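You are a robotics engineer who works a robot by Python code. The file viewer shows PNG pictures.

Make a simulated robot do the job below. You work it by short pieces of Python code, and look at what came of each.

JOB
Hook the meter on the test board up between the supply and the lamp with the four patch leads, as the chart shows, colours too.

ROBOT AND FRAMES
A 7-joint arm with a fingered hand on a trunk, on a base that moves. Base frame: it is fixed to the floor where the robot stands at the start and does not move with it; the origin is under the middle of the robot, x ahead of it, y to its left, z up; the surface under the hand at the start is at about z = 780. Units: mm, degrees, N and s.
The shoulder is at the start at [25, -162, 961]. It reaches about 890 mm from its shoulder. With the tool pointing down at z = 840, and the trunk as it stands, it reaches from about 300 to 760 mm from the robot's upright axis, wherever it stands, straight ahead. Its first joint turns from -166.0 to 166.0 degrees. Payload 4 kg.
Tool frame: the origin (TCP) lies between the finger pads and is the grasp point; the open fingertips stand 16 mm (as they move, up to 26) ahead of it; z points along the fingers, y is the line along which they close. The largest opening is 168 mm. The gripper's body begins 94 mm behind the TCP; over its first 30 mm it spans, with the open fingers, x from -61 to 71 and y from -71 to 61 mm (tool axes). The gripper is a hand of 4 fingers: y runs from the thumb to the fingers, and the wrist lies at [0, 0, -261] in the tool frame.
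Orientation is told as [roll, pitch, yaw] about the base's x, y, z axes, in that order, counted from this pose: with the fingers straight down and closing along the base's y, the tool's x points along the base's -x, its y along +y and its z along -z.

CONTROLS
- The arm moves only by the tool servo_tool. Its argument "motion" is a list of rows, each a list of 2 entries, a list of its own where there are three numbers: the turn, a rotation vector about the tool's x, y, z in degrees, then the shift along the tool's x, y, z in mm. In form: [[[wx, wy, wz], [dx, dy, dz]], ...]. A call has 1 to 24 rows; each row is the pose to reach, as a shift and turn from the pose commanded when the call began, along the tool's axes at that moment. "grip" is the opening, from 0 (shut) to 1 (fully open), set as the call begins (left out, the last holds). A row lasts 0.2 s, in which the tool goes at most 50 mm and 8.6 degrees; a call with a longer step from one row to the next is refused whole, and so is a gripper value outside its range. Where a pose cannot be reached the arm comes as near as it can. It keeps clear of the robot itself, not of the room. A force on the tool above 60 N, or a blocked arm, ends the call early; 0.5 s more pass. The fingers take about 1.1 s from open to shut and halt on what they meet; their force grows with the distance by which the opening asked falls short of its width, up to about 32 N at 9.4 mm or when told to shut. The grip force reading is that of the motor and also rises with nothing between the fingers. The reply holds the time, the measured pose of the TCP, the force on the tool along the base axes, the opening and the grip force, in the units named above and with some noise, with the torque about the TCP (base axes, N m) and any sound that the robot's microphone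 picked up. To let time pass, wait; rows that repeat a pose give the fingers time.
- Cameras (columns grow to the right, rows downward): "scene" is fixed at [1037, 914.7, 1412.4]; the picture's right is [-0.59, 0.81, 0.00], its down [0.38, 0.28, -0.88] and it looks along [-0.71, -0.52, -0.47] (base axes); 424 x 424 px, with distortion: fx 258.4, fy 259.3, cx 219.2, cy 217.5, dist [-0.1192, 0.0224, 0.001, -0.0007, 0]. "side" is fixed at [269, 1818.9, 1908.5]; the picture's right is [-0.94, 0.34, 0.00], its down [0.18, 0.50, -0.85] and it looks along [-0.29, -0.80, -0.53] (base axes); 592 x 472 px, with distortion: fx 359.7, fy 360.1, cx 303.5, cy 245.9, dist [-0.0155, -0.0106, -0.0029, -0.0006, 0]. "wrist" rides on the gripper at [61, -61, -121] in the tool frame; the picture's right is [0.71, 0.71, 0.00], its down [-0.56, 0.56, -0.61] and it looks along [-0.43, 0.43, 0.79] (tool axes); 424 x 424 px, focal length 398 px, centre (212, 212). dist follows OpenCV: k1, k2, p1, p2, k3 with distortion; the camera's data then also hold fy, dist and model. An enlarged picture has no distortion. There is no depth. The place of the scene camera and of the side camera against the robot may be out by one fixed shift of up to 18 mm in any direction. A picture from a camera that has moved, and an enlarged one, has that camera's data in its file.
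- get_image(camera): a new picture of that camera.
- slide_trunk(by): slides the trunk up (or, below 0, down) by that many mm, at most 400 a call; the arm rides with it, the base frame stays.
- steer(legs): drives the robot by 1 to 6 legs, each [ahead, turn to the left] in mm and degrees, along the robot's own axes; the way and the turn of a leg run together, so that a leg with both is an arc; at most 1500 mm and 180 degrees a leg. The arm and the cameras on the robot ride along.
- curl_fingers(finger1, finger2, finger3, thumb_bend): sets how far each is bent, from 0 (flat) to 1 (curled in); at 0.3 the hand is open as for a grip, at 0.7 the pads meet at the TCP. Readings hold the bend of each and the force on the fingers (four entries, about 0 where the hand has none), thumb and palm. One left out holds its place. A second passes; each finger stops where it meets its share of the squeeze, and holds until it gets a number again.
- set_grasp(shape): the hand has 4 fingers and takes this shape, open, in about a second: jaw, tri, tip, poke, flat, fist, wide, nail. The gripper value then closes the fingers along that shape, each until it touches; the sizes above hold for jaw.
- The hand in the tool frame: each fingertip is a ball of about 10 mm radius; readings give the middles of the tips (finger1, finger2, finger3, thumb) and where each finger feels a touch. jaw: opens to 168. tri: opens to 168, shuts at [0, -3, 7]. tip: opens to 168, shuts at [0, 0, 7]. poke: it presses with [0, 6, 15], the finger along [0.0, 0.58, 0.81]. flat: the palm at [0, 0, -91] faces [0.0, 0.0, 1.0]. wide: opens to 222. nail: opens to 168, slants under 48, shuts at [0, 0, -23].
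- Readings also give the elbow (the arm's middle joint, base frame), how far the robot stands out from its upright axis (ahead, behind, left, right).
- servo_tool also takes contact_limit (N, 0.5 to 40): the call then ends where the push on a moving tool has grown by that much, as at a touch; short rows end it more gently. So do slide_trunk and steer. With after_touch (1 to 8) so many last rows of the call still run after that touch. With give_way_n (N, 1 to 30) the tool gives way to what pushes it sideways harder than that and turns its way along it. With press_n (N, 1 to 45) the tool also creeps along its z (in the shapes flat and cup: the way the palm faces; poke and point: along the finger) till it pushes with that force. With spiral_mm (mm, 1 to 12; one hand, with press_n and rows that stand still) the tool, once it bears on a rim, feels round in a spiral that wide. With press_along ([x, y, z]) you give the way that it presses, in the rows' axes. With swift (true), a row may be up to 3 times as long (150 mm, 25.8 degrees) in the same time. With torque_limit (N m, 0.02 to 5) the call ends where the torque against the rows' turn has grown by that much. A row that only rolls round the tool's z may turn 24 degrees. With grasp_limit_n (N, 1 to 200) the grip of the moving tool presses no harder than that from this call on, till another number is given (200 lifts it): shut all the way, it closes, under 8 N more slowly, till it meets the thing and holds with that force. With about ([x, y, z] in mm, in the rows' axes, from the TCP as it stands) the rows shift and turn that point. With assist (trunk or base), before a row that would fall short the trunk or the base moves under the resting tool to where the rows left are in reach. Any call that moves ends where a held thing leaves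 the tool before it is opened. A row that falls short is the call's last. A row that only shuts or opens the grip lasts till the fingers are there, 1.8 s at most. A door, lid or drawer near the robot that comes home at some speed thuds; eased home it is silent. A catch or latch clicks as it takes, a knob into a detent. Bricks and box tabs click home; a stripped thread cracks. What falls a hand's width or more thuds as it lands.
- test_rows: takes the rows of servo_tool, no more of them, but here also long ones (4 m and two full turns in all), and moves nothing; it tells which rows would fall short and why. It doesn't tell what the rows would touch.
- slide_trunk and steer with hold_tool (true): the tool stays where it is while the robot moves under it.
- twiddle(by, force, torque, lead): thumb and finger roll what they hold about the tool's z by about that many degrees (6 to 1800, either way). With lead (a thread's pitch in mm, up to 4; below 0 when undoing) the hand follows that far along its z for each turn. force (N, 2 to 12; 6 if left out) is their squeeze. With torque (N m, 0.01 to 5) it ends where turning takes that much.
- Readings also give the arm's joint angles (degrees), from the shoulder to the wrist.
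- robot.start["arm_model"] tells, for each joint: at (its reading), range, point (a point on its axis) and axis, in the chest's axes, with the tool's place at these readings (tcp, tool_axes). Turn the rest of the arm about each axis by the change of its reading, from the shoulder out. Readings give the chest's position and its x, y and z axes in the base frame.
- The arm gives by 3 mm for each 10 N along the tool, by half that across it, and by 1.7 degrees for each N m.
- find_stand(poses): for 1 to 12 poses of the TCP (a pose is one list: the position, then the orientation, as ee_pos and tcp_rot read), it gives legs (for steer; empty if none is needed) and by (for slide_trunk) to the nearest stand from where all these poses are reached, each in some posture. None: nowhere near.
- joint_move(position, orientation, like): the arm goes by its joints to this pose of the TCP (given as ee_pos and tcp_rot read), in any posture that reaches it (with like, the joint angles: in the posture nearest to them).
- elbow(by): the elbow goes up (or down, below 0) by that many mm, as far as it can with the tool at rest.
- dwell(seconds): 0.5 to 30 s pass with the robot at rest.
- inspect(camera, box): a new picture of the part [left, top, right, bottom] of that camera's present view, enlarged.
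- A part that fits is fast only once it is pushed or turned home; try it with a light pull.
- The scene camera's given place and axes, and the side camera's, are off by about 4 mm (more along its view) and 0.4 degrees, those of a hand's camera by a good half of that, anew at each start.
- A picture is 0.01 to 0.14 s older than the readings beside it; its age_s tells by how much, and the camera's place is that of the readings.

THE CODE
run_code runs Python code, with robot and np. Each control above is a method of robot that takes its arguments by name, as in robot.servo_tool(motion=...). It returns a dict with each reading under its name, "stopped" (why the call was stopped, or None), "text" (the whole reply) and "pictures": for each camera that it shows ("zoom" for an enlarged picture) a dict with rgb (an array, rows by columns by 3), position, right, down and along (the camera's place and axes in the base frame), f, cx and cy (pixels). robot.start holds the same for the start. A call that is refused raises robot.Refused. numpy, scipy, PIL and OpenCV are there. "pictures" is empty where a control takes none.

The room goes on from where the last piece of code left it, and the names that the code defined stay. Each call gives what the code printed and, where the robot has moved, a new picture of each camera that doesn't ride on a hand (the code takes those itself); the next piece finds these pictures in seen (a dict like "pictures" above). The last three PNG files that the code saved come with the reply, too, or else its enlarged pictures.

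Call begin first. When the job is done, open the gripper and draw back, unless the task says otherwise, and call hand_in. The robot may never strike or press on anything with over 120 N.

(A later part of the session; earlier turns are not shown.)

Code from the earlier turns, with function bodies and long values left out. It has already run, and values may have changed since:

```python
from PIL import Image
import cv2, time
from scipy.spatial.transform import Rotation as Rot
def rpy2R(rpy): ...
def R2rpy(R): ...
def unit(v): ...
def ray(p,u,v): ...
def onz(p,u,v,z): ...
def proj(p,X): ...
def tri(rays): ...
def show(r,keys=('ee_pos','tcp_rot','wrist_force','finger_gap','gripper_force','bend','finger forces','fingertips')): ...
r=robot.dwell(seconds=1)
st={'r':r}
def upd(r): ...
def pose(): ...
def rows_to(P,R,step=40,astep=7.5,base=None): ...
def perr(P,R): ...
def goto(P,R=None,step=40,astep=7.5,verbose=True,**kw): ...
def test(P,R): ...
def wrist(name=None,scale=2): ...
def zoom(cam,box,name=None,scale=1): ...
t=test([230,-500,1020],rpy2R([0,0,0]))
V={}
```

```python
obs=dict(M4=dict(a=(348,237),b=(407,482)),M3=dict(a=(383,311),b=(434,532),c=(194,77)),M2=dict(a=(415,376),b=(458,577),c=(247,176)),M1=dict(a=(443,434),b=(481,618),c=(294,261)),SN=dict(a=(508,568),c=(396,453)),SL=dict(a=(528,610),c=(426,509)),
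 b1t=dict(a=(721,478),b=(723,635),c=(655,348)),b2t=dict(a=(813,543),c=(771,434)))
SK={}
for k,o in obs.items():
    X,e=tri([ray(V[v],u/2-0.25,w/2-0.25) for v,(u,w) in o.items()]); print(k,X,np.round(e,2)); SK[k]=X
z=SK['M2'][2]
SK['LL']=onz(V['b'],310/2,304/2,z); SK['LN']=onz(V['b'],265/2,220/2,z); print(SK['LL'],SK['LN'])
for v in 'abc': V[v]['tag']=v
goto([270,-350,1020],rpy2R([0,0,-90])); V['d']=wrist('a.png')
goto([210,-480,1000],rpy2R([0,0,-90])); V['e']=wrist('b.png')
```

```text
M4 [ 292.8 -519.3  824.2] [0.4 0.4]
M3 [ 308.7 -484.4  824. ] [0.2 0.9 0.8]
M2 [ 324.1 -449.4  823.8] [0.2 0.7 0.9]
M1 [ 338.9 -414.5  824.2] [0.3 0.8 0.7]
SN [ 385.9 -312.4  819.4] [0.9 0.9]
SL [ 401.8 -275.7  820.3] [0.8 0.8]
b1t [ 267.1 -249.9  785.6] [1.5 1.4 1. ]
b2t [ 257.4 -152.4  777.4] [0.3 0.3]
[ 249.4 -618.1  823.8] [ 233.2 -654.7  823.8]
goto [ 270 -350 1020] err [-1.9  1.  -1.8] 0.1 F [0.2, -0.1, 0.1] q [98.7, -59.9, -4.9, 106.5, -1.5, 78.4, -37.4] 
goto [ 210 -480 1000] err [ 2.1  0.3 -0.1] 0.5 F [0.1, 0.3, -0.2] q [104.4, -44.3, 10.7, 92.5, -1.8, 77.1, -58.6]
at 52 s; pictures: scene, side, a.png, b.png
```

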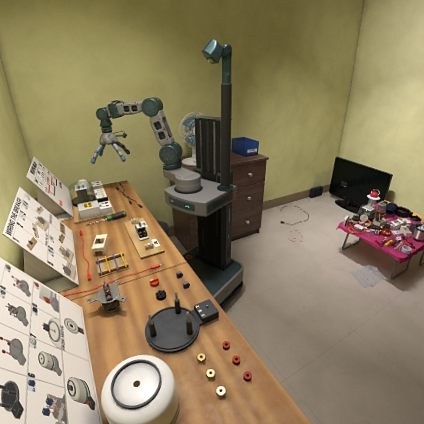

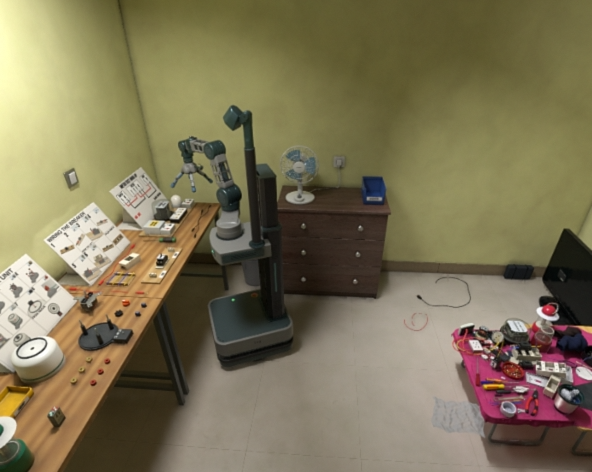

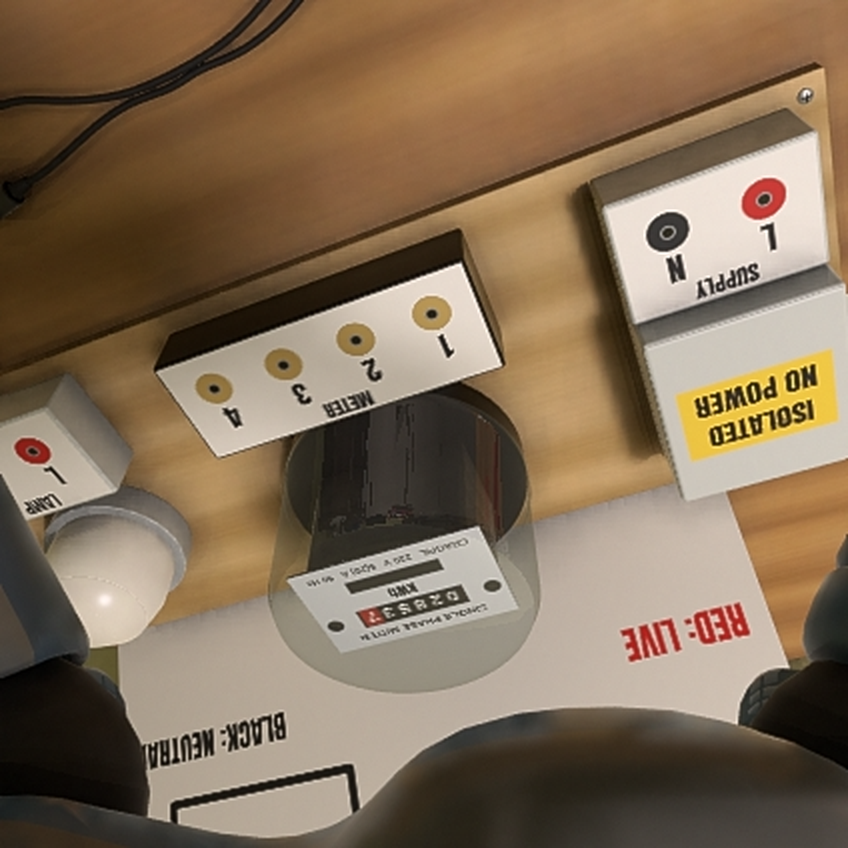

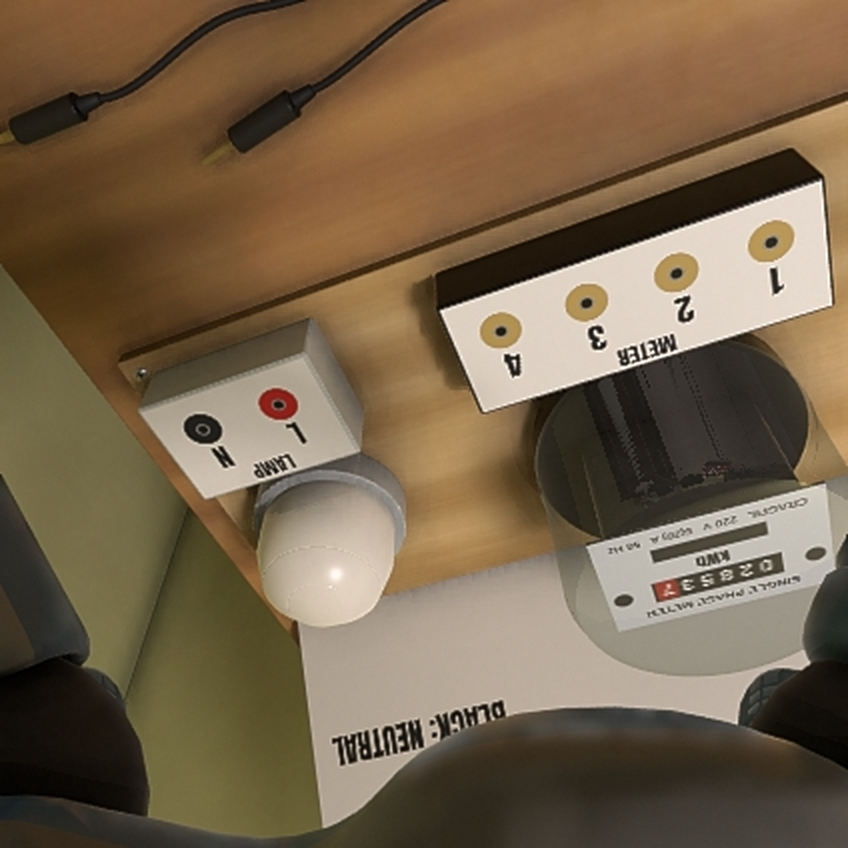

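```python
def settle(t=0.5): return upd(robot.dwell(seconds=t))
settle(); V['f']=wrist()
goto([300,-430,1030],rpy2R([0,0,-170])); settle(); V['g']=wrist('a.png')
goto([330,-280,1030],rpy2R([0,0,-140])); settle(); V['h']=wrist('b.png')
goto([290,-330,940],rpy2R([0,-20,-45])); settle(); V['i']=wrist('c.png')
def det_sock(p,X,rad=17):
    s=5; n=int(rad*s)
    g=(np.arange(-n,n+1))/s
    gx,gy=np.meshgrid(g,g)
    c=np.array(X,float).copy()
    for it in range(3):
        P=np.stack([c[0]+gx,c[1]+gy,np.full_like(gx,c[2])],-1)-p['position']
        zz=P@p['along']
        if zz.min()<10: return None
        u=p['cx']+p['f']*(P@p['right'])/zz-0.5; v=p['cy']+p['f']*(P@p['down'])/zz-0.5
        H,W=p['rgb'].shape[:2]
        m=np.hypot(gx,gy)<12
        if u[m].min()<0 or v[m].min()<0 or u[m].max()>W-1 or v[m].max()>H-1: return None
        im=cv2.remap(p['rgb'],u.astype('f4'),v.astype('f4'),cv2.INTER_LINEAR,borderMode=cv2.BORDER_REPLICATE).astype(float)
        b=im[...,2]; rr=np.hypot(gx,gy)
        hi=np.percentile(b[(rr>11)&(rr<14)],70); lo=np.median(b[(rr<6.5)&(rr>4)])
        if hi-lo<30: return None
        mask=(b<(hi+lo)/2).astype('u1')
        mask=cv2.morphologyEx(mask,cv2.MORPH_CLOSE,np.ones((3,3),'u1'))
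        cs,_=cv2.findContours(mask,cv2.RETR_EXTERNAL,cv2.CHAIN_APPROX_NONE)
        cs=[k for k in cs if cv2.pointPolygonTest(k,(n,n),False)>=0]
        if not cs: return None
        k=cs[0]; M=cv2.moments(k); R_=np.sqrt(M['m00']/np.pi)/s
        c[0]+=(M['m10']/M['m00']-n)/s; c[1]+=(M['m01']/M['m00']-n)/s
    (_, _),re=cv2.minEnclosingCircle(k)
    if not(7<R_<10.5) or re/s>R_*1.15: return None
    return proj(p,c),c,R_
names=['SL','SN','M1','M2','M3','M4','LL','LN']
OB=[]
for v,p in V.items():
    for k in names:
        d=det_sock(p,SK[k])
        if d: OB.append((v,k,d[0])); print(v,k,d[1],round(d[2],1))
```

```text
goto [ 300 -430 1030] err [-1.7 -1.3  0.4] 0.4 F [0.2, -0.2, 0.5] q [87.7, -39.5, 6.3, 92.3, -0.1, 81.7, 31.7] 
goto [ 330 -280 1030] err [ 1.   0.  -1.4] 0.2 F [-0.1, -1.2, -0.4] q [83.2, -58.8, -10.8, 110.6, 0.8, 80.0, 25.0] 
goto [ 290 -330  940] err [-1.3  0.8  0.6] 0.4 F [-0.2, -0.8, -0.8] q [97.8, -72.5, -17.7, 138.9, 8.8, 39.7, -77.4] 
a SL [ 400.6 -275.2  820.3] 8.9
a SN [ 385.  -311.5  819.4] 8.9
a M1 [ 338.6 -414.6  824.2] 8.9
a M2 [ 323.6 -449.3  823.8] 8.9
a M3 [ 308.3 -484.   824. ] 8.9
a M4 [ 293.  -518.9  824.2] 8.9
b M1 [ 338.3 -413.1  824.2] 8.9
b M2 [ 323.2 -448.   823.8] 8.9
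b M3 [ 307.8 -483.2  824. ] 8.9
b M4 [ 292.4 -518.5  824.2] 8.9
b LL [ 249.3 -617.6  823.8] 8.8
b LN [ 233.3 -654.4  823.8] 8.9
c SL [ 402.4 -274.7  820.3] 9.0
c SN [ 386.5 -311.8  819.4] 9.0
c M1 [ 339.9 -414.1  824.2] 8.9
c M2 [ 324.7 -449.2  823.8] 9.0
c M3 [ 309.3 -484.1  824. ] 8.9
d SL [ 404.7 -280.7  820.3] 9.0
d SN [ 388.9 -318.   819.4] 9.0
d M1 [ 342.9 -416.6  824.2] 8.9
d M2 [ 327.8 -451.9  823.8] 9.0
d M3 [ 312.4 -486.4  824. ] 8.9
d M4 [ 297.1 -521.2  824.2] 8.9
d LL [ 254.  -620.3  823.8] 8.7
e M1 [ 343.4 -415.9  824.2] 8.9
e M2 [ 328.4 -451.   823.8] 8.9
e M3 [ 313.1 -485.9  824. ] 8.9
e M4 [ 297.7 -520.8  824.2] 8.9
e LL [ 254.6 -620.1  823.8] 8.8
e LN [ 238.6 -656.7  823.8] 8.8
f M1 [ 342.  -415.8  824.2] 8.9
f M2 [ 326.9 -450.6  823.8] 8.9
f M3 [ 311.6 -485.4  824. ] 8.9
f M4 [ 296.3 -520.1  824.2] 8.9
f LL [ 253.3 -618.9  823.8] 8.8
f LN [ 237.3 -655.5  823.8] 8.8
g M2 [ 325.5 -456.3  823.8] 9.0
g M3 [ 310.2 -491.2  824. ] 9.0
g M4 [ 294.9 -526.4  824.2] 9.0
h M1 [ 342.5 -420.4  824.2] 9.1
h M2 [ 327.3 -455.6  823.8] 9.0
h M3 [ 312.1 -490.2  824. ] 9.0
h M4 [ 296.9 -525.3  824.2] 9.0
i SL [ 403.4 -278.4  820.3] 9.0
i SN [ 388.  -315.8  819.4] 9.0
i M1 [ 340.1 -414.5  824.2] 8.9
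i M2 [ 325.1 -449.7  823.8] 9.0
i M3 [ 309.9 -484.1  824. ] 9.0
at 61 s; pictures: scene, side, a.png, b.png, c.png
```

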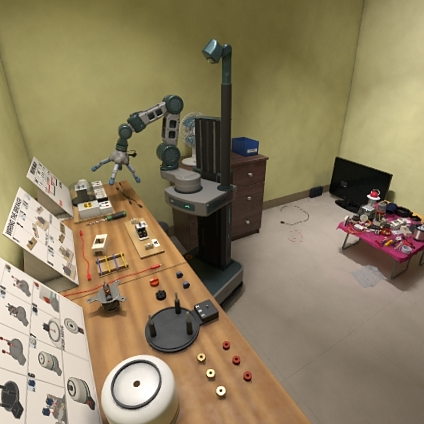

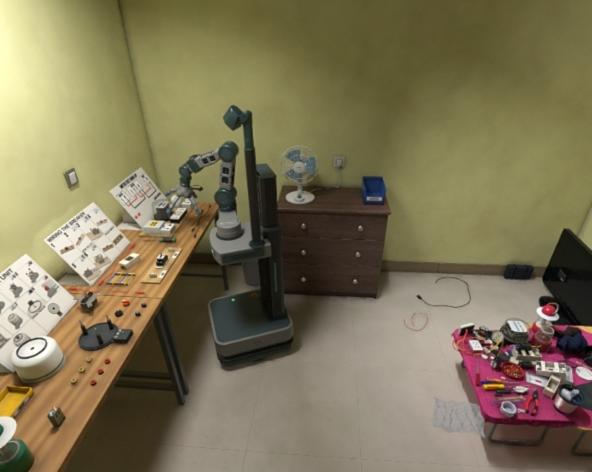

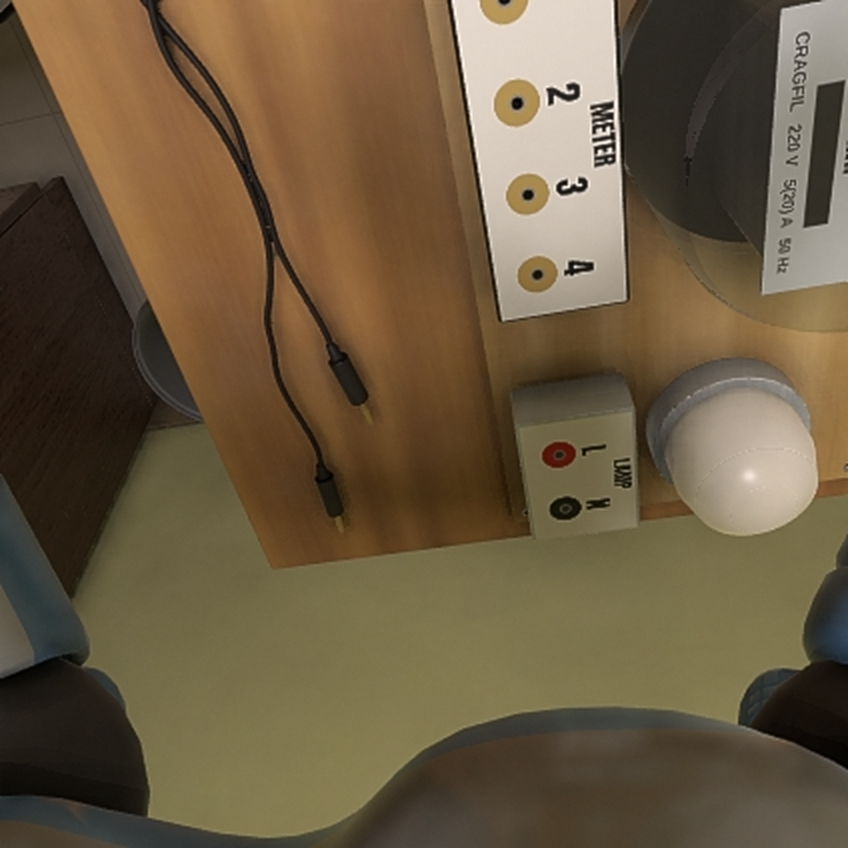

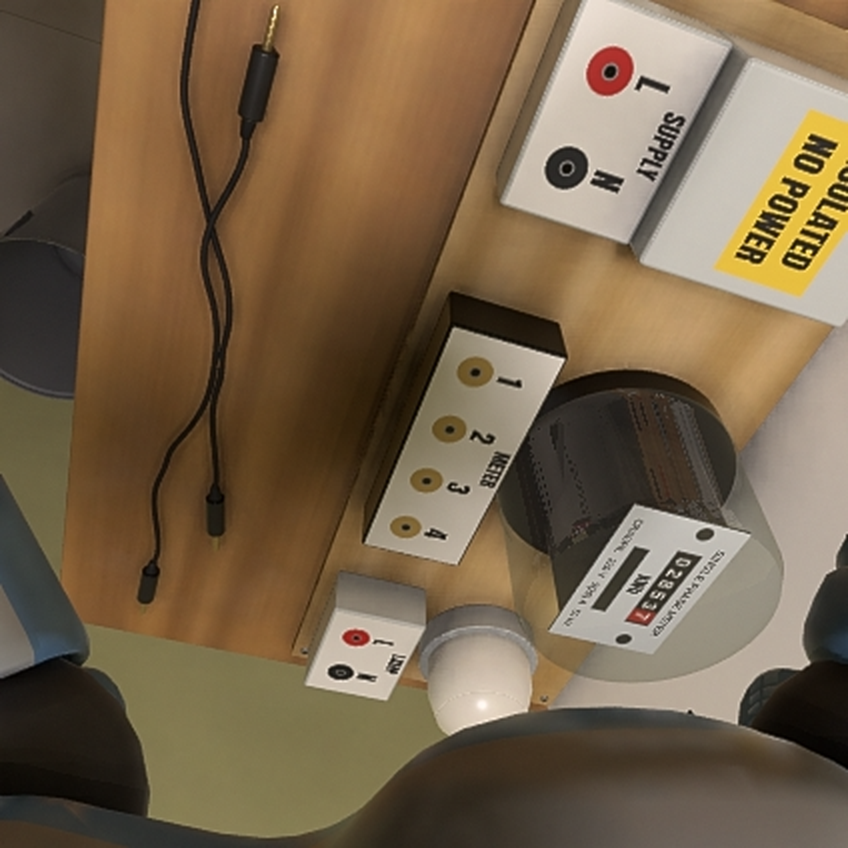

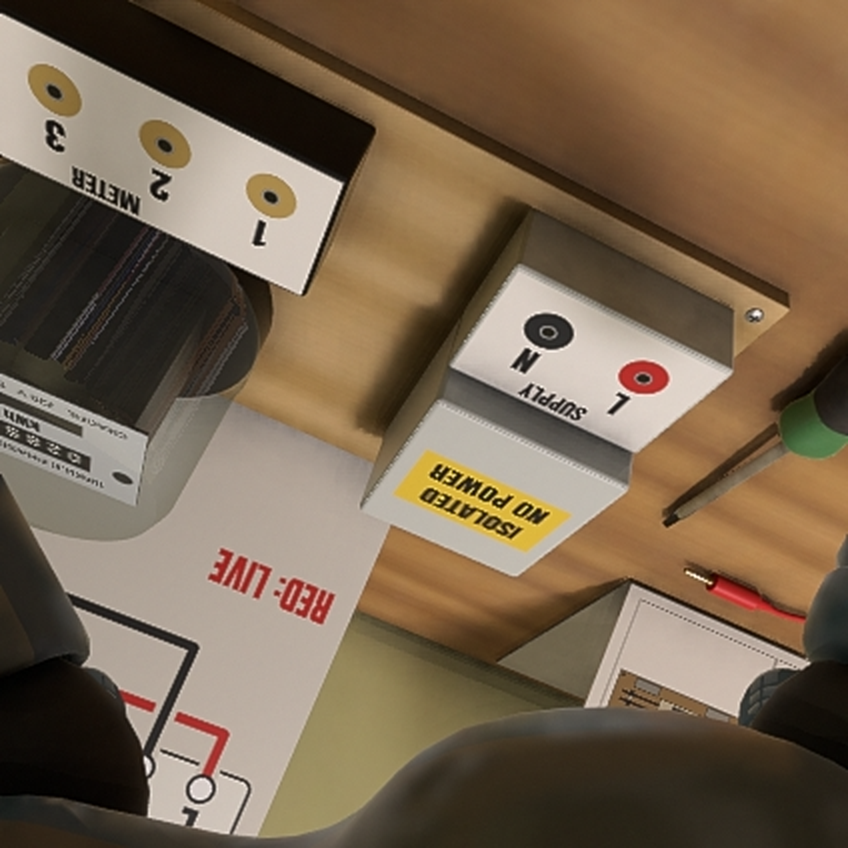

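```python
from scipy.optimize import least_squares
def corr(p,c):
    q=dict(p); B=np.array([p['right'],p['down'],p['along']],float).T
    U,_,Vt=np.linalg.svd(B); B=U@Vt
    q['position']=np.array(p['position'],float)+B@c[:3]
    B2=B@Rot.from_rotvec(c[3:6],degrees=True).as_matrix()
    q['right'],q['down'],q['along']=B2.T
    return q
def bundle(V,OB,names,SK,unsettled='abcde'):
    vs=list(V)
    def res(x):
        c=x[:6]; P=x[6:6+3*len(names)].reshape(-1,3); D=x[6+3*len(names):].reshape(-1,6); out=[]
        Q={}
        for i,v in enumerate(vs):
            q=corr(V[v],c+np.r_[D[i]]); Q[v]=q
            s=1.0 if v in unsettled else 0.4
            out+=list(D[i,:3]/s)+list(D[i,3:]/(0.12*s))
        for v,k,uv in OB: out+=list((proj(Q[v],P[names.index(k)])-uv)/0.2)
        out+=list(c[:3]/2.5)+list(c[3:]/0.3)
        return np.array(out)
    x0=np.r_[np.zeros(6),np.concatenate([SK[k] for k in names]),np.zeros(6*len(vs))]
    s=least_squares(res,x0)
    cov=np.linalg.inv(s.jac.T@s.jac)
    print('cal',np.round(s.x[:6],2).tolist(),'sd',np.round(np.sqrt(np.diag(cov))[:6],2).tolist(),'chi',np.sqrt(np.mean(s.fun**2)))
    P=s.x[6:6+3*len(names)].reshape(-1,3)
    for k,X in zip(names,P): print(k,X)
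    print(np.round(s.x[6+3*len(names):].reshape(-1,6),2))
    return s.x[:6],dict(zip(names,P))
CAL,SK2=bundle(V,OB,names,SK)
```

```text
cal [-2.3, -1.23, 0.46, 0.11, -0.18, 0.05] sd [0.9, 1.2, 1.47, 0.1, 0.14, 0.14] chi 0.3358395315324912
SL [ 398.6 -282.5  823.3]
SN [ 382.5 -319.1  823.3]
M1 [ 339.  -417.9  823.6]
M2 [ 323.7 -452.7  823.6]
M3 [ 308.6 -487.3  823.6]
M4 [ 293.2 -522.1  823.7]
LL [ 250.  -620.7  823.5]
LN [ 234.  -657.2  823.4]
[[ 0.5 -0.3 -1.1 -0.1  0.1  0. ]
 [ 0.4  0.3  0.5  0.  -0.   0.1]
 [ 0.6 -0.9  0.7  0.1  0.   0. ]
 [-0.3  0.  -0.1  0.   0.  -0. ]
 [-0.3 -0.3  0.2  0.  -0.   0. ]
 [-0.1  0.6 -0.2 -0.1 -0.  -0. ]
 [-0.1 -0.3  0.1  0.  -0.  -0. ]
 [-0.  -0.1 -0.   0.  -0.   0. ]
 [-0.   0.   0.1 -0.  -0.  -0. ]]
at 61 s; pictures: none, as the robot has not moved
```

```python
SK=SK2
eu=unit([SK['SL'][0]-SK['LN'][0],SK['SL'][1]-SK['LN'][1],0]); en=np.array([eu[1],-eu[0],0]); ez=np.array([0,0,1.])
YAW0=np.degrees(np.arctan2(en[1],en[0])); print(eu,en,YAW0)
O=np.array([*SK['M1'][:2],0])
def B(u,n,z): return O+u*eu+n*en+z*ez
def toB(X): X=np.array(X)-O; return np.array([X@eu,X@en,X[2]])
for k in names: print(k,toB(SK[k]))
_wrist,_zoom=wrist,zoom
def wrist(name=None,scale=2):
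    p=_wrist(name,scale); q=corr(p,CAL); q['raw']=p; return q
def zoom(cam,box,name=None,scale=1):
    p=_zoom(cam,box,name,scale)
    if cam=='wrist': q=corr(p,CAL); q['raw']=p; return q
    return p
def zoom_at(p,X,half,name=None,scale=2,cam='wrist'):
    u,v=proj(p,X); H,W=p['rgb'].shape[:2]
    u=np.clip(u,half,W-half); v=np.clip(v,half,H-half)
    return zoom(cam,[u-half,v-half,u+half,v+half],name,scale)
goto([270,-290,930],rpy2R([0,10,-110])); settle()
p=wrist('a.png')
z1=zoom_at(p,[258,-280,786],50,'b.png')
z2=zoom_at(p,[220,-375,783],70,'c.png')
```

```text
[0.4 0.9 0. ] [ 0.9 -0.4  0. ] -23.70940073700699
SL [148.    0.1 823.3]
SN [107.9   0.1 823.3]
M1 [  0.    0.  823.6]
M2 [-38.    0.  823.6]
M3 [-75.8   0.  823.6]
M4 [-113.8   -0.   823.7]
LL [-221.5    0.1  823.5]
LN [-261.4    0.1  823.4]
goto [ 270 -290  930] err [0.  0.7 1. ] 0.3 F [-0.4, 0.6, -0.2] q [97.2, -54.1, -4.9, 126.9, -19.1, 60.3, -6.6]
at 64 s; pictures: scene, side, a.png, b.png, c.png
```

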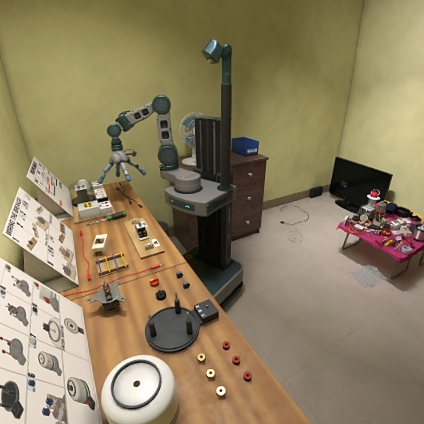

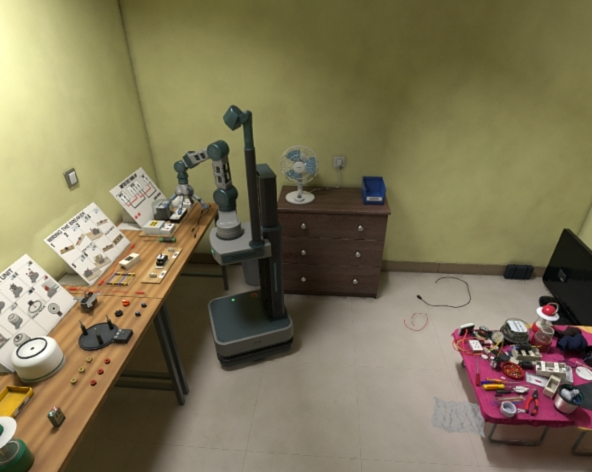

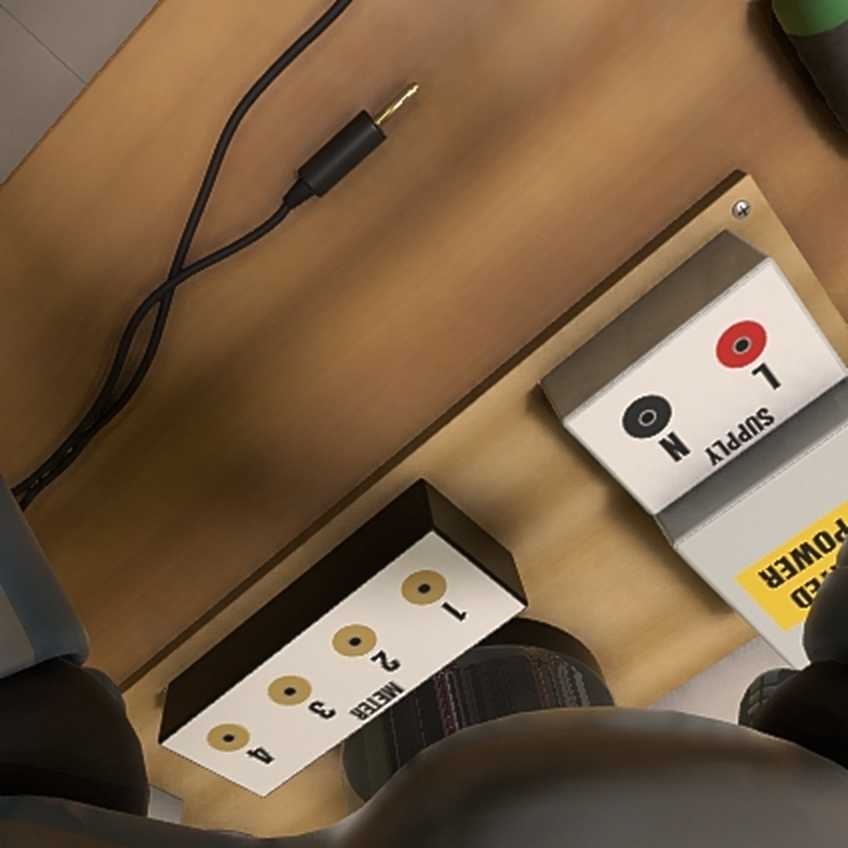

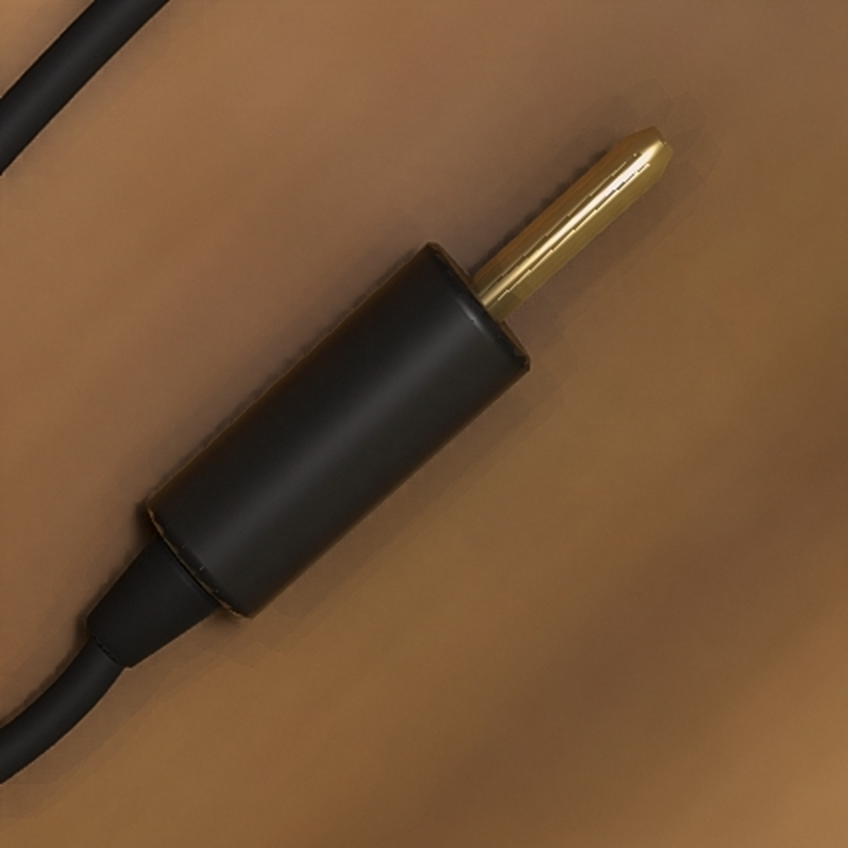

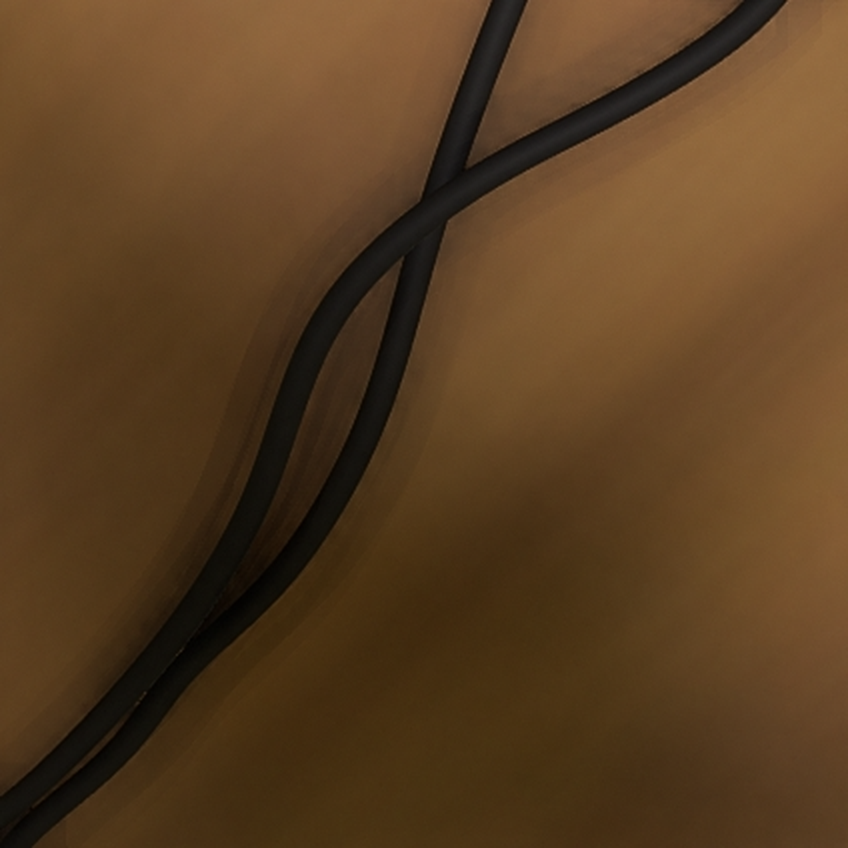

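```python
def oz(p,u,v,z,s=2): return onz(p,u/s,v/s,z)
for nm,(u,v) in dict(tip=(665,137),f1=(430,241),f2=(531,368),r1=(146,503),r2=(248,618),boot=(108,650)).items(): print(nm,oz(z1,u,v,786))
print(np.linalg.norm(oz(z1,430,241,786)-oz(z1,531,368,786)))
pA=z1
goto([250,-270,900],rpy2R([0,0,-20])); settle()
p=wrist('a.png')
z2=zoom_at(p,[258,-280,786],55,'b.png')
```

```text
tip [ 266.4 -253.7  786. ]
f1 [ 253.  -267.4  786. ]
f2 [ 263.6 -272.9  786. ]
r1 [ 240.  -293.8  786. ]
r2 [ 250.4 -299.1  786. ]
boot [ 241.1 -305.7  786. ]
11.941267230472834
goto [ 250 -270  900] err [ 0.   1.5 -0.7] 0.4 F [0.4, -0.6, -0.5] q [99.5, -73.2, -9.3, 136.3, -0.1, 53.3, -96.3]
at 67 s; pictures: scene, side, a.png, b.png
```

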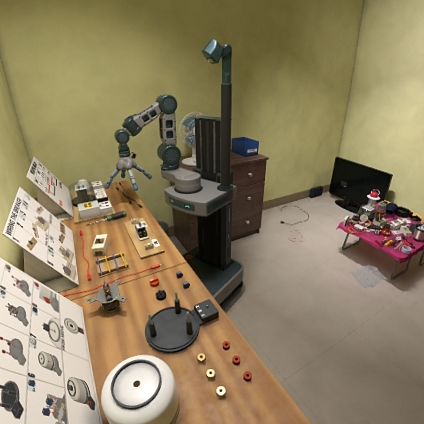

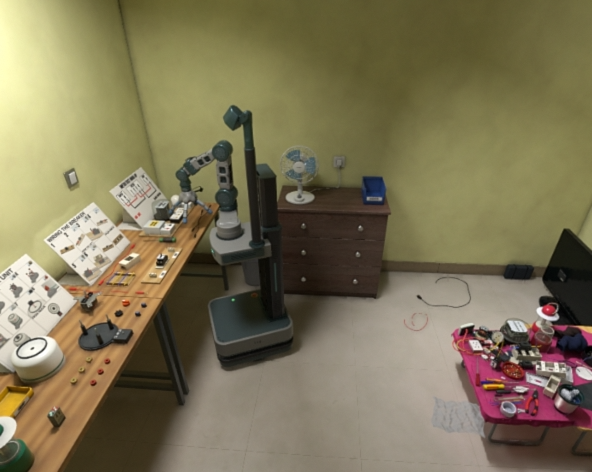

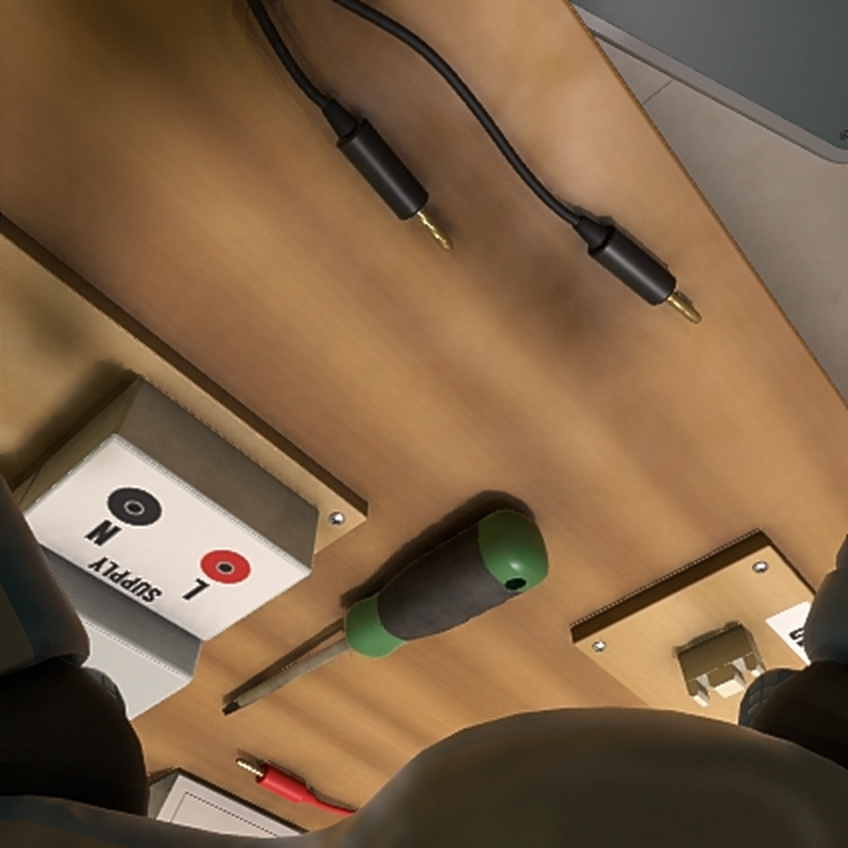

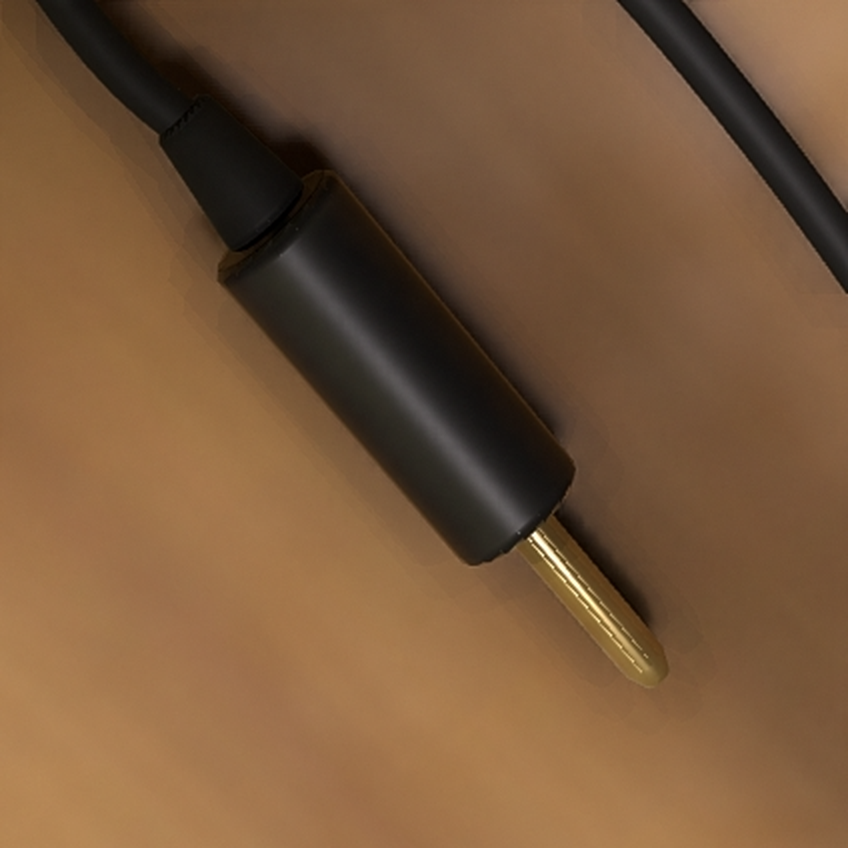

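```python
def r2(p,u,v,s=2): return ray(p,u/s,v/s)
print(tri([r2(pA,665,137),r2(z2,657,680)]))
print(tri([r2(pA,480,305),r2(z2,525,519)]))
print(tri([r2(pA,196,560),r2(z2,274,225)]))
TH=35
poses=[]
for k in names:
    poses.append([list(map(float,SK[k]+[0,0,25])),[0,-(90-TH),YAW0]])
for k,ps in zip(names,poses):
    try:
        t=robot.find_stand(poses=[ps]); print(k,t['text'])
    except Exception as e:
        print(e); t=robot.find_stand(poses=[ps[0]+ps[1]]); print(k,t['text'])
```

```text
(array([ 267.1, -254.4,  788.8]), [1.4927464930496805, 1.4927464930496168])
(array([ 258.6, -270.4,  790.6]), [1.2810712076057926, 1.281071207605775])
(array([ 245.8, -296.5,  790. ]), [1.4537768381892962, 1.4537768381892837])
a pose must be a list of 6 entries
SL legs: []
by: -100.0
a pose must be a list of 6 entries
SN legs: []
by: -100.0
a pose must be a list of 6 entries
M1 legs: []
by: 0.0
a pose must be a list of 6 entries
M2 legs: []
by: 0.0
a pose must be a list of 6 entries
M3 legs: []
by: 0.0
a pose must be a list of 6 entries
M4 legs: []
by: 0.0
a pose must be a list of 6 entries
LL legs: []
by: 0.0
a pose must be a list of 6 entries
LN legs: []
by: 0.0
at 67 s; pictures: scene, side
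```

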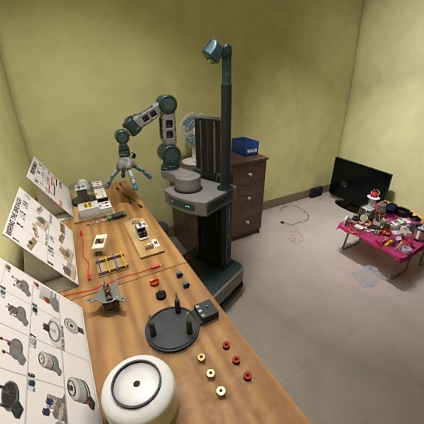

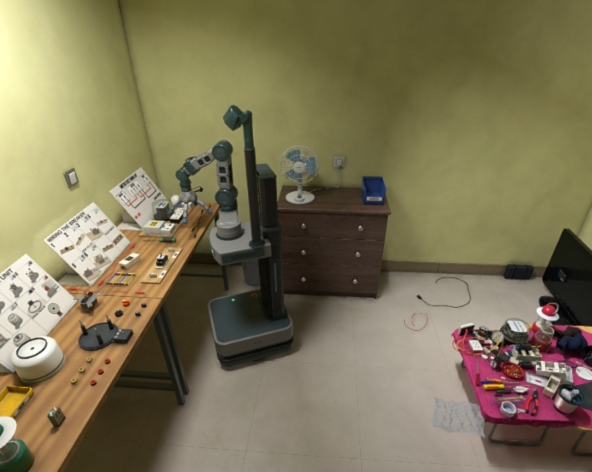

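```python
AM=robot.start['arm_model']
q0=np.array(AM['at']); Pj=np.array(AM['point']); Aj=np.array([unit(a) for a in AM['axis']]); RNG=np.array(AM['range'])
T0=np.array(AM['tcp']); RT0=np.array(AM['tool_axes']).T
def rotm(a,t):
    K=np.array([[0,-a[2],a[1]],[a[2],0,-a[0]],[-a[1],a[0],0]]); return np.eye(3)+np.sin(t)*K+(1-np.cos(t))*K@K
def fk(q):
    R=np.eye(3); t=np.zeros(3); ps=[];as_=[]
    for i in range(7):
        ps.append(R@Pj[i]+t); as_.append(R@Aj[i])
        Ri=rotm(Aj[i],np.radians(q[i]-q0[i])); t=t+R@(Pj[i]-Ri@Pj[i]); R=R@Ri
    return R@T0+t,R@RT0,np.array(ps),np.array(as_)
def ik(P,R,q,iters=80):
    q=np.array(q,float); mid=RNG.mean(1); hw=(RNG[:,1]-RNG[:,0])/2
    for it in range(iters):
        p,Rr,ps,as_=fk(q)
        e=np.r_[(P-p)/200,Rot.from_matrix(R@Rr.T).as_rotvec()]
        J=np.vstack([np.cross(as_,p-ps).T/200,as_.T])
        Ji=J.T@np.linalg.inv(J@J.T+1e-3*np.eye(6))
        g=-((q-mid)/hw)**5*0.3
        dq=Ji@e+(np.eye(7)-Ji@J)@g*(it<iters-15)
        dq*=min(1,0.3/(np.abs(dq).max()+1e-9))
        q=np.clip(q+np.degrees(dq),RNG[:,0],RNG[:,1])
    p,Rr,ps,_=fk(q)
    err=np.linalg.norm(P-p)+200*np.linalg.norm(Rot.from_matrix(R@Rr.T).as_rotvec())
    return q,err,np.min(np.minimum(q-RNG[:,0],RNG[:,1]-q)[:6])
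def ikw(P,R,stand,q=None):
    x,y,h,zc=stand; Rb=Rot.from_euler('z',h,degrees=True).as_matrix()
    return ik(Rb.T@(np.array(P)-[x,y,zc]),Rb.T@R,st['r']['joint angles'] if q is None else q)
print(fk(st['r']['joint angles'])[0]+st['r']['chest position'],st['r']['ee_pos'],st['r']['chest position'])
RINS=rpy2R([0,-(90-TH),YAW0])
for stand in [(0,0,0,1040),(-150,0,0,1040),(-150,-100,0,1040),(-200,-100,0,1000),(-250,-100,-24,1000)]:
    print(stand)
    for k in ['SL','M1','M4','LN']:
        q,e,m=ikw(SK[k]+[0,0,25],RINS,stand); print('  ',k,q,round(e,1),round(m))
    for nm,P,yaw in [('b1',[252,-283,790],-116),('b2',[250,-200,790],-105),('b3',[173,-535,790],75),('b4',[110,-594,790],65)]:
        q,e,m=ikw(P,rpy2R([0,TH,yaw]),stand,q=[95,-50,0,100,0,70,-10 if yaw<0 else 140]); print('  ',nm,q,round(e,1),round(m))
```

```text
[ 249.1 -270.6  900. ] [249.8, -271.6, 900.7] [-0.3, -0.7, 1040.2]
(0, 0, 0, 1040)
   SL [ 122.5 -113.7   23.7  143.1   16.   -39.8  -70.9] 0.0 4
   M1 [ 128.8  -73.9   28.9  134.1  -29.4  -30.2 -124.9] 0.0 13
   M4 [ 124.1  -49.    36.3  120.6  -41.3  -14.2 -137.8] 0.0 26
   LN [ 112.2  -20.    50.7   90.7  -50.2    7.1 -137.1] 0.0 34
   b1 [104.2 -39.1  31.9 126.4 -35.3  39.6 -20.4] 0.0 21
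   b2 [113.7 -63.7  30.2 130.4 -35.3  35.7 -18.1] 0.0 17
   b3 [ 97.3 -52.1  28.6 132.2  29.7  -0.2 144.8] 0.0 15
   b4 [ 65.1  12.   30.6 125.9  20.7  -5.1 124.5] 0.0 21
(-150, 0, 0, 1040)
   SL [ 90.3 -89.8  30.1 129.5  22.  -30.4 -64.6] 0.0 17
   M1 [ 102.   -67.2   31.7  124.4  -10.5  -30.2 -101.8] 0.0 23
   M4 [ 103.9  -47.9   38.   113.2  -27.6  -19.3 -119.7] 0.0 34
   LN [ 101.6  -27.    52.1   85.5  -39.5    0.3 -125. ] 0.0 45
   b1 [ 82.3 -29.6  39.2 111.8 -40.9  38.5  -3.2] 0.0 35
   b2 [ 85.9 -46.1  36.7 117.  -39.7  35.4  -3.8] 0.0 30
   b3 [ 53.1  -7.7  33.6 121.2  29.8   4.9 141.6] 0.0 26
   b4 [ 50.5   8.3  38.5 110.7  28.8   8.4 136.1] 0.0 36
(-150, -100, 0, 1040)
   SL [  81.4 -105.8   31.   133.5   41.1  -22.   -39.4] 0.0 13
   M1 [103.5 -92.2  27.7 133.2  12.4 -34.7 -75.7] 0.0 14
   M4 [ 110.1  -69.9   30.5  127.6  -15.8  -31.  -107.9] 0.0 19
   LN [ 109.3  -42.7   40.   110.5  -35.   -13.9 -127.6] 0.0 36
   b1 [ 93.6 -57.4  34.6 121.4 -38.6  25.2   6.4] 0.0 26
   b2 [ 92.4 -69.8  33.7 123.1 -38.2  23.1   7.8] 0.0 24
   b3 [100.5 -87.1  38.5 112.9  38.9  24.  163.8] 0.0 34
   b4 [ 62.1 -21.7  28.9 132.8  33.8   6.5 157.2] 0.0 14
(-200, -100, 0, 1000)
   SL [ 73.  -93.3  24.6 128.3  36.2 -15.2 -50.1] 0.0 19
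   M1 [ 94.2 -84.7  22.2 128.6  12.7 -24.5 -76.4] 0.0 18
   M4 [ 101.1  -66.    24.6  124.2  -10.1  -23.  -100.6] 0.0 23
   LN [ 101.   -39.4   34.1  109.   -30.7   -9.9 -119.9] 0.0 38
   b1 [ 83.9 -49.3  30.5 116.3 -41.6  31.3  14.4] 0.0 31
   b2 [ 82.4 -60.3  29.6 117.9 -41.1  29.9  15. ] 0.0 29
   b3 [ 79.4 -65.8  30.5 116.1  40.3  27.6 160.3] 0.0 31
   b4 [ 52.  -12.8  24.7 125.9  35.4  16.3 151.6] 0.0 21
(-250, -100, -24, 1000)
   SL [ 37.1 -81.8  28.  121.7  35.9 -12.5 -51.8] 0.0 25
   M1 [ 60.9 -81.4  25.9 122.5  17.6 -20.7 -71.6] 0.0 24
   M4 [ 72.6 -71.   27.9 118.   -1.7 -20.9 -91.7] 0.0 29
   LN [  81.1  -55.1   37.1  102.2  -21.6  -10.5 -109.9] 0.0 45
   b1 [ 56.8 -53.2  35.6 106.5 -42.   31.1  23. ] 0.0 41
   b2 [ 51.5 -58.5  34.3 109.  -41.6  30.4  21.8] 0.0 38
   b3 [ 77.3 -95.5  50.5  78.9  51.6  43.8 150.1] 0.0 32
   b4 [ 82.  -90.6  50.   79.8  51.5  43.7 150.8] 0.0 33
at 67 s; pictures: none, as the robot has not moved
```

```python
z=zoom('side',[130,180,400,420],'a.png',2)
z=zoom('scene',[130,130,300,330],'b.png',2)
```

```text
at 67 s; pictures: a.png, b.png
```

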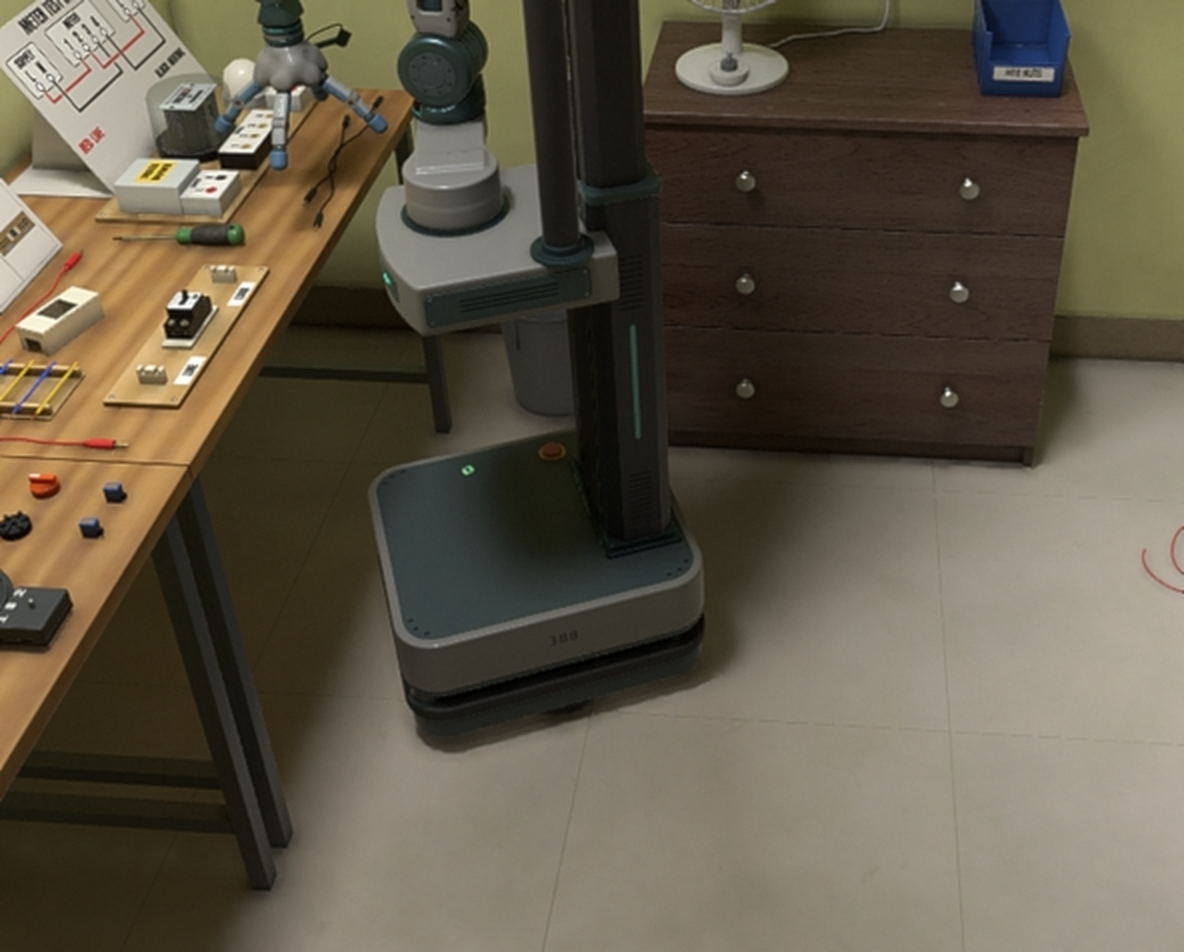

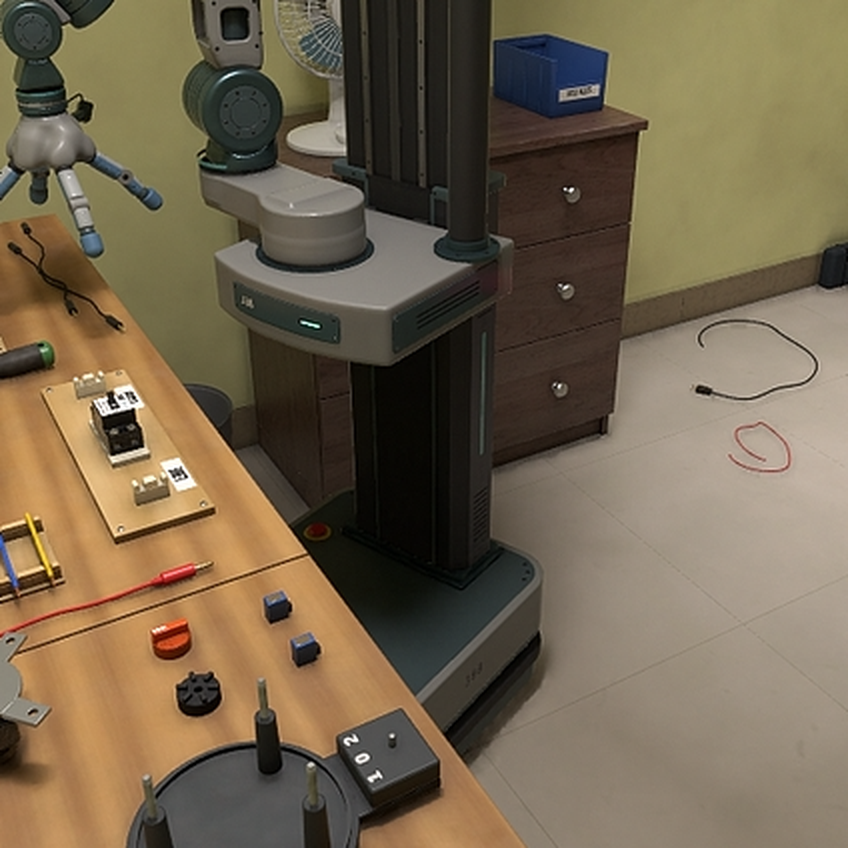

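```python
z=zoom('side',[130,180,400,420])
for nm,(u,v,h) in dict(dr_R=(1030,465,0),dr_L=(670,446,0),dtopR=(1088,133,800),leg=(442,432,0),leg2=(283,846,0),leg3=(262,888,0),bin=(550,413,0)).items():
    X=oz(z,u,v,h); print(nm,X,toB(X))
print('robot',toB([0,0,0]))
for s in [0,-150,-200]:
    print(s,[toB([s+a,b,0])[:2] for a in (270,-255) for b in (267,-267)])
```

```text
dr_R [-1038.9   -87.8    -0. ] [ -251.9 -1394.3    -0. ]
dr_L [-359.8 -396.4    0. ] [-261.3 -648.4    0. ]
dtopR [-1017.    -21.6   800. ] [ -182.4 -1400.9   800. ]
leg [  81.8 -604.    -0. ] [-273.8 -160.6   -0. ]
leg2 [476.5 309.8   0. ] [ 721.5 -166.7    0. ]
leg3 [511.3 372.2   0. ] [ 792.7 -159.9    0. ]
bin [-148.5 -589.8   -0. ] [-353.4 -377.3   -0. ]
robot [ 246.3 -478.4    0. ]
0 [array([ 599.3, -338.6]), array([ 110.4, -123.8]), array([ 388.2, -819.3]), array([-100.7, -604.5])]
-150 [array([ 539. , -475.9]), array([  50.1, -261.2]), array([ 327.9, -956.6]), array([-161. , -741.9])]
-200 [array([ 518.9, -521.7]), array([  30., -307.]), array([  307.8, -1002.4]), array([-181.1, -787.7])]
at 67 s; pictures: 112_zoom.png
```

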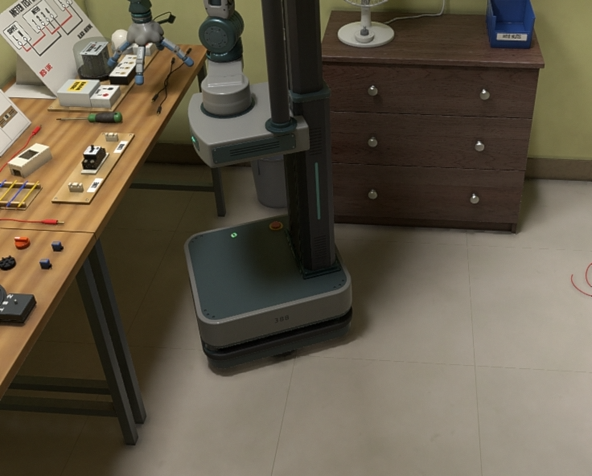

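```python
goto([300,-330,1000],rpy2R([0,0,-24]))
r=upd(robot.steer(legs=[[-150,0]])); print(r['text'])
VV={}
def view(tag,P,rpy,name=None):
    goto(P,rpy2R(rpy)); settle(0.7); p=wrist(name); VV[tag]=p['raw']; VV[tag]['q']=st['r']['joint angles']
    for k in names:
        d=det_sock(p,SK[k])
        if d: print('   ',k,d[1]-SK[k])
    return p
view('a',B(-20,-100,960),[0,-35,YAW0],'a.png')
```

```text
goto [ 300 -330 1000] err [ 0.7  0.  -0.9] 0.4 F [0.4, 0.0, -0.4] q [97.5, -65.4, -2.4, 108.3, 0.3, 74.5, -98.3] 
clock: 70.1
ee_pos: [149.7, -329.0, 1001.3]
tcp_rot: [0.0, 0.1, -24.1]
wrist_force: [0.1, -0.6, 0.0]
ft_torque: [-0.02, -0.05, -0.02]
finger_gap: 219.7
gripper_force: 0.0
shape: wide
bend: [0.07, 0.08, 0.08, 0.04]
finger forces: [0.1, 0.0, 0.0, 0.1, 0.0, 0.1]
fingertips: [[122.6, 0.7, -11.8], [-0.8, 120.9, -11.3], [-120.8, 0.0, -11.8], [0.4, -119.5, -9.4]]
joint angles: [97.5, -65.5, -2.6, 108.4, 0.2, 74.3, -98.2]
elbow: [-93.6, -176.1, 1308.7]
trunk travel left (down, up): [-525.0, 65.0]
robot x, y, heading: [-150.9, 3.0, 0.1]
stands out: [425.0, 255.0, 267.0, 454.0]
chest position: [-150.2, -0.0, 1041.2]
chest axes: [[1.0, -0.0002, 0.0004], [0.0002, 1.0, 0.0001], [-0.0004, -0.0001, 1.0]]
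goto [ 239.4 -396.   960. ] err [ 0.2 -0.4  0.2] 0.4 F [-0.8, 0.5, 0.1] q [104.5, -65.8, 0.0, 123.9, -9.0, 22.2, -99.0] 
    SL [ 0.1 -0.   0. ]
    SN [0.1 0.1 0. ]
    M1 [0.2 0.5 0. ]
    M2 [0.2 0.6 0. ]
at 72 s; pictures: scene, side, a.png
```

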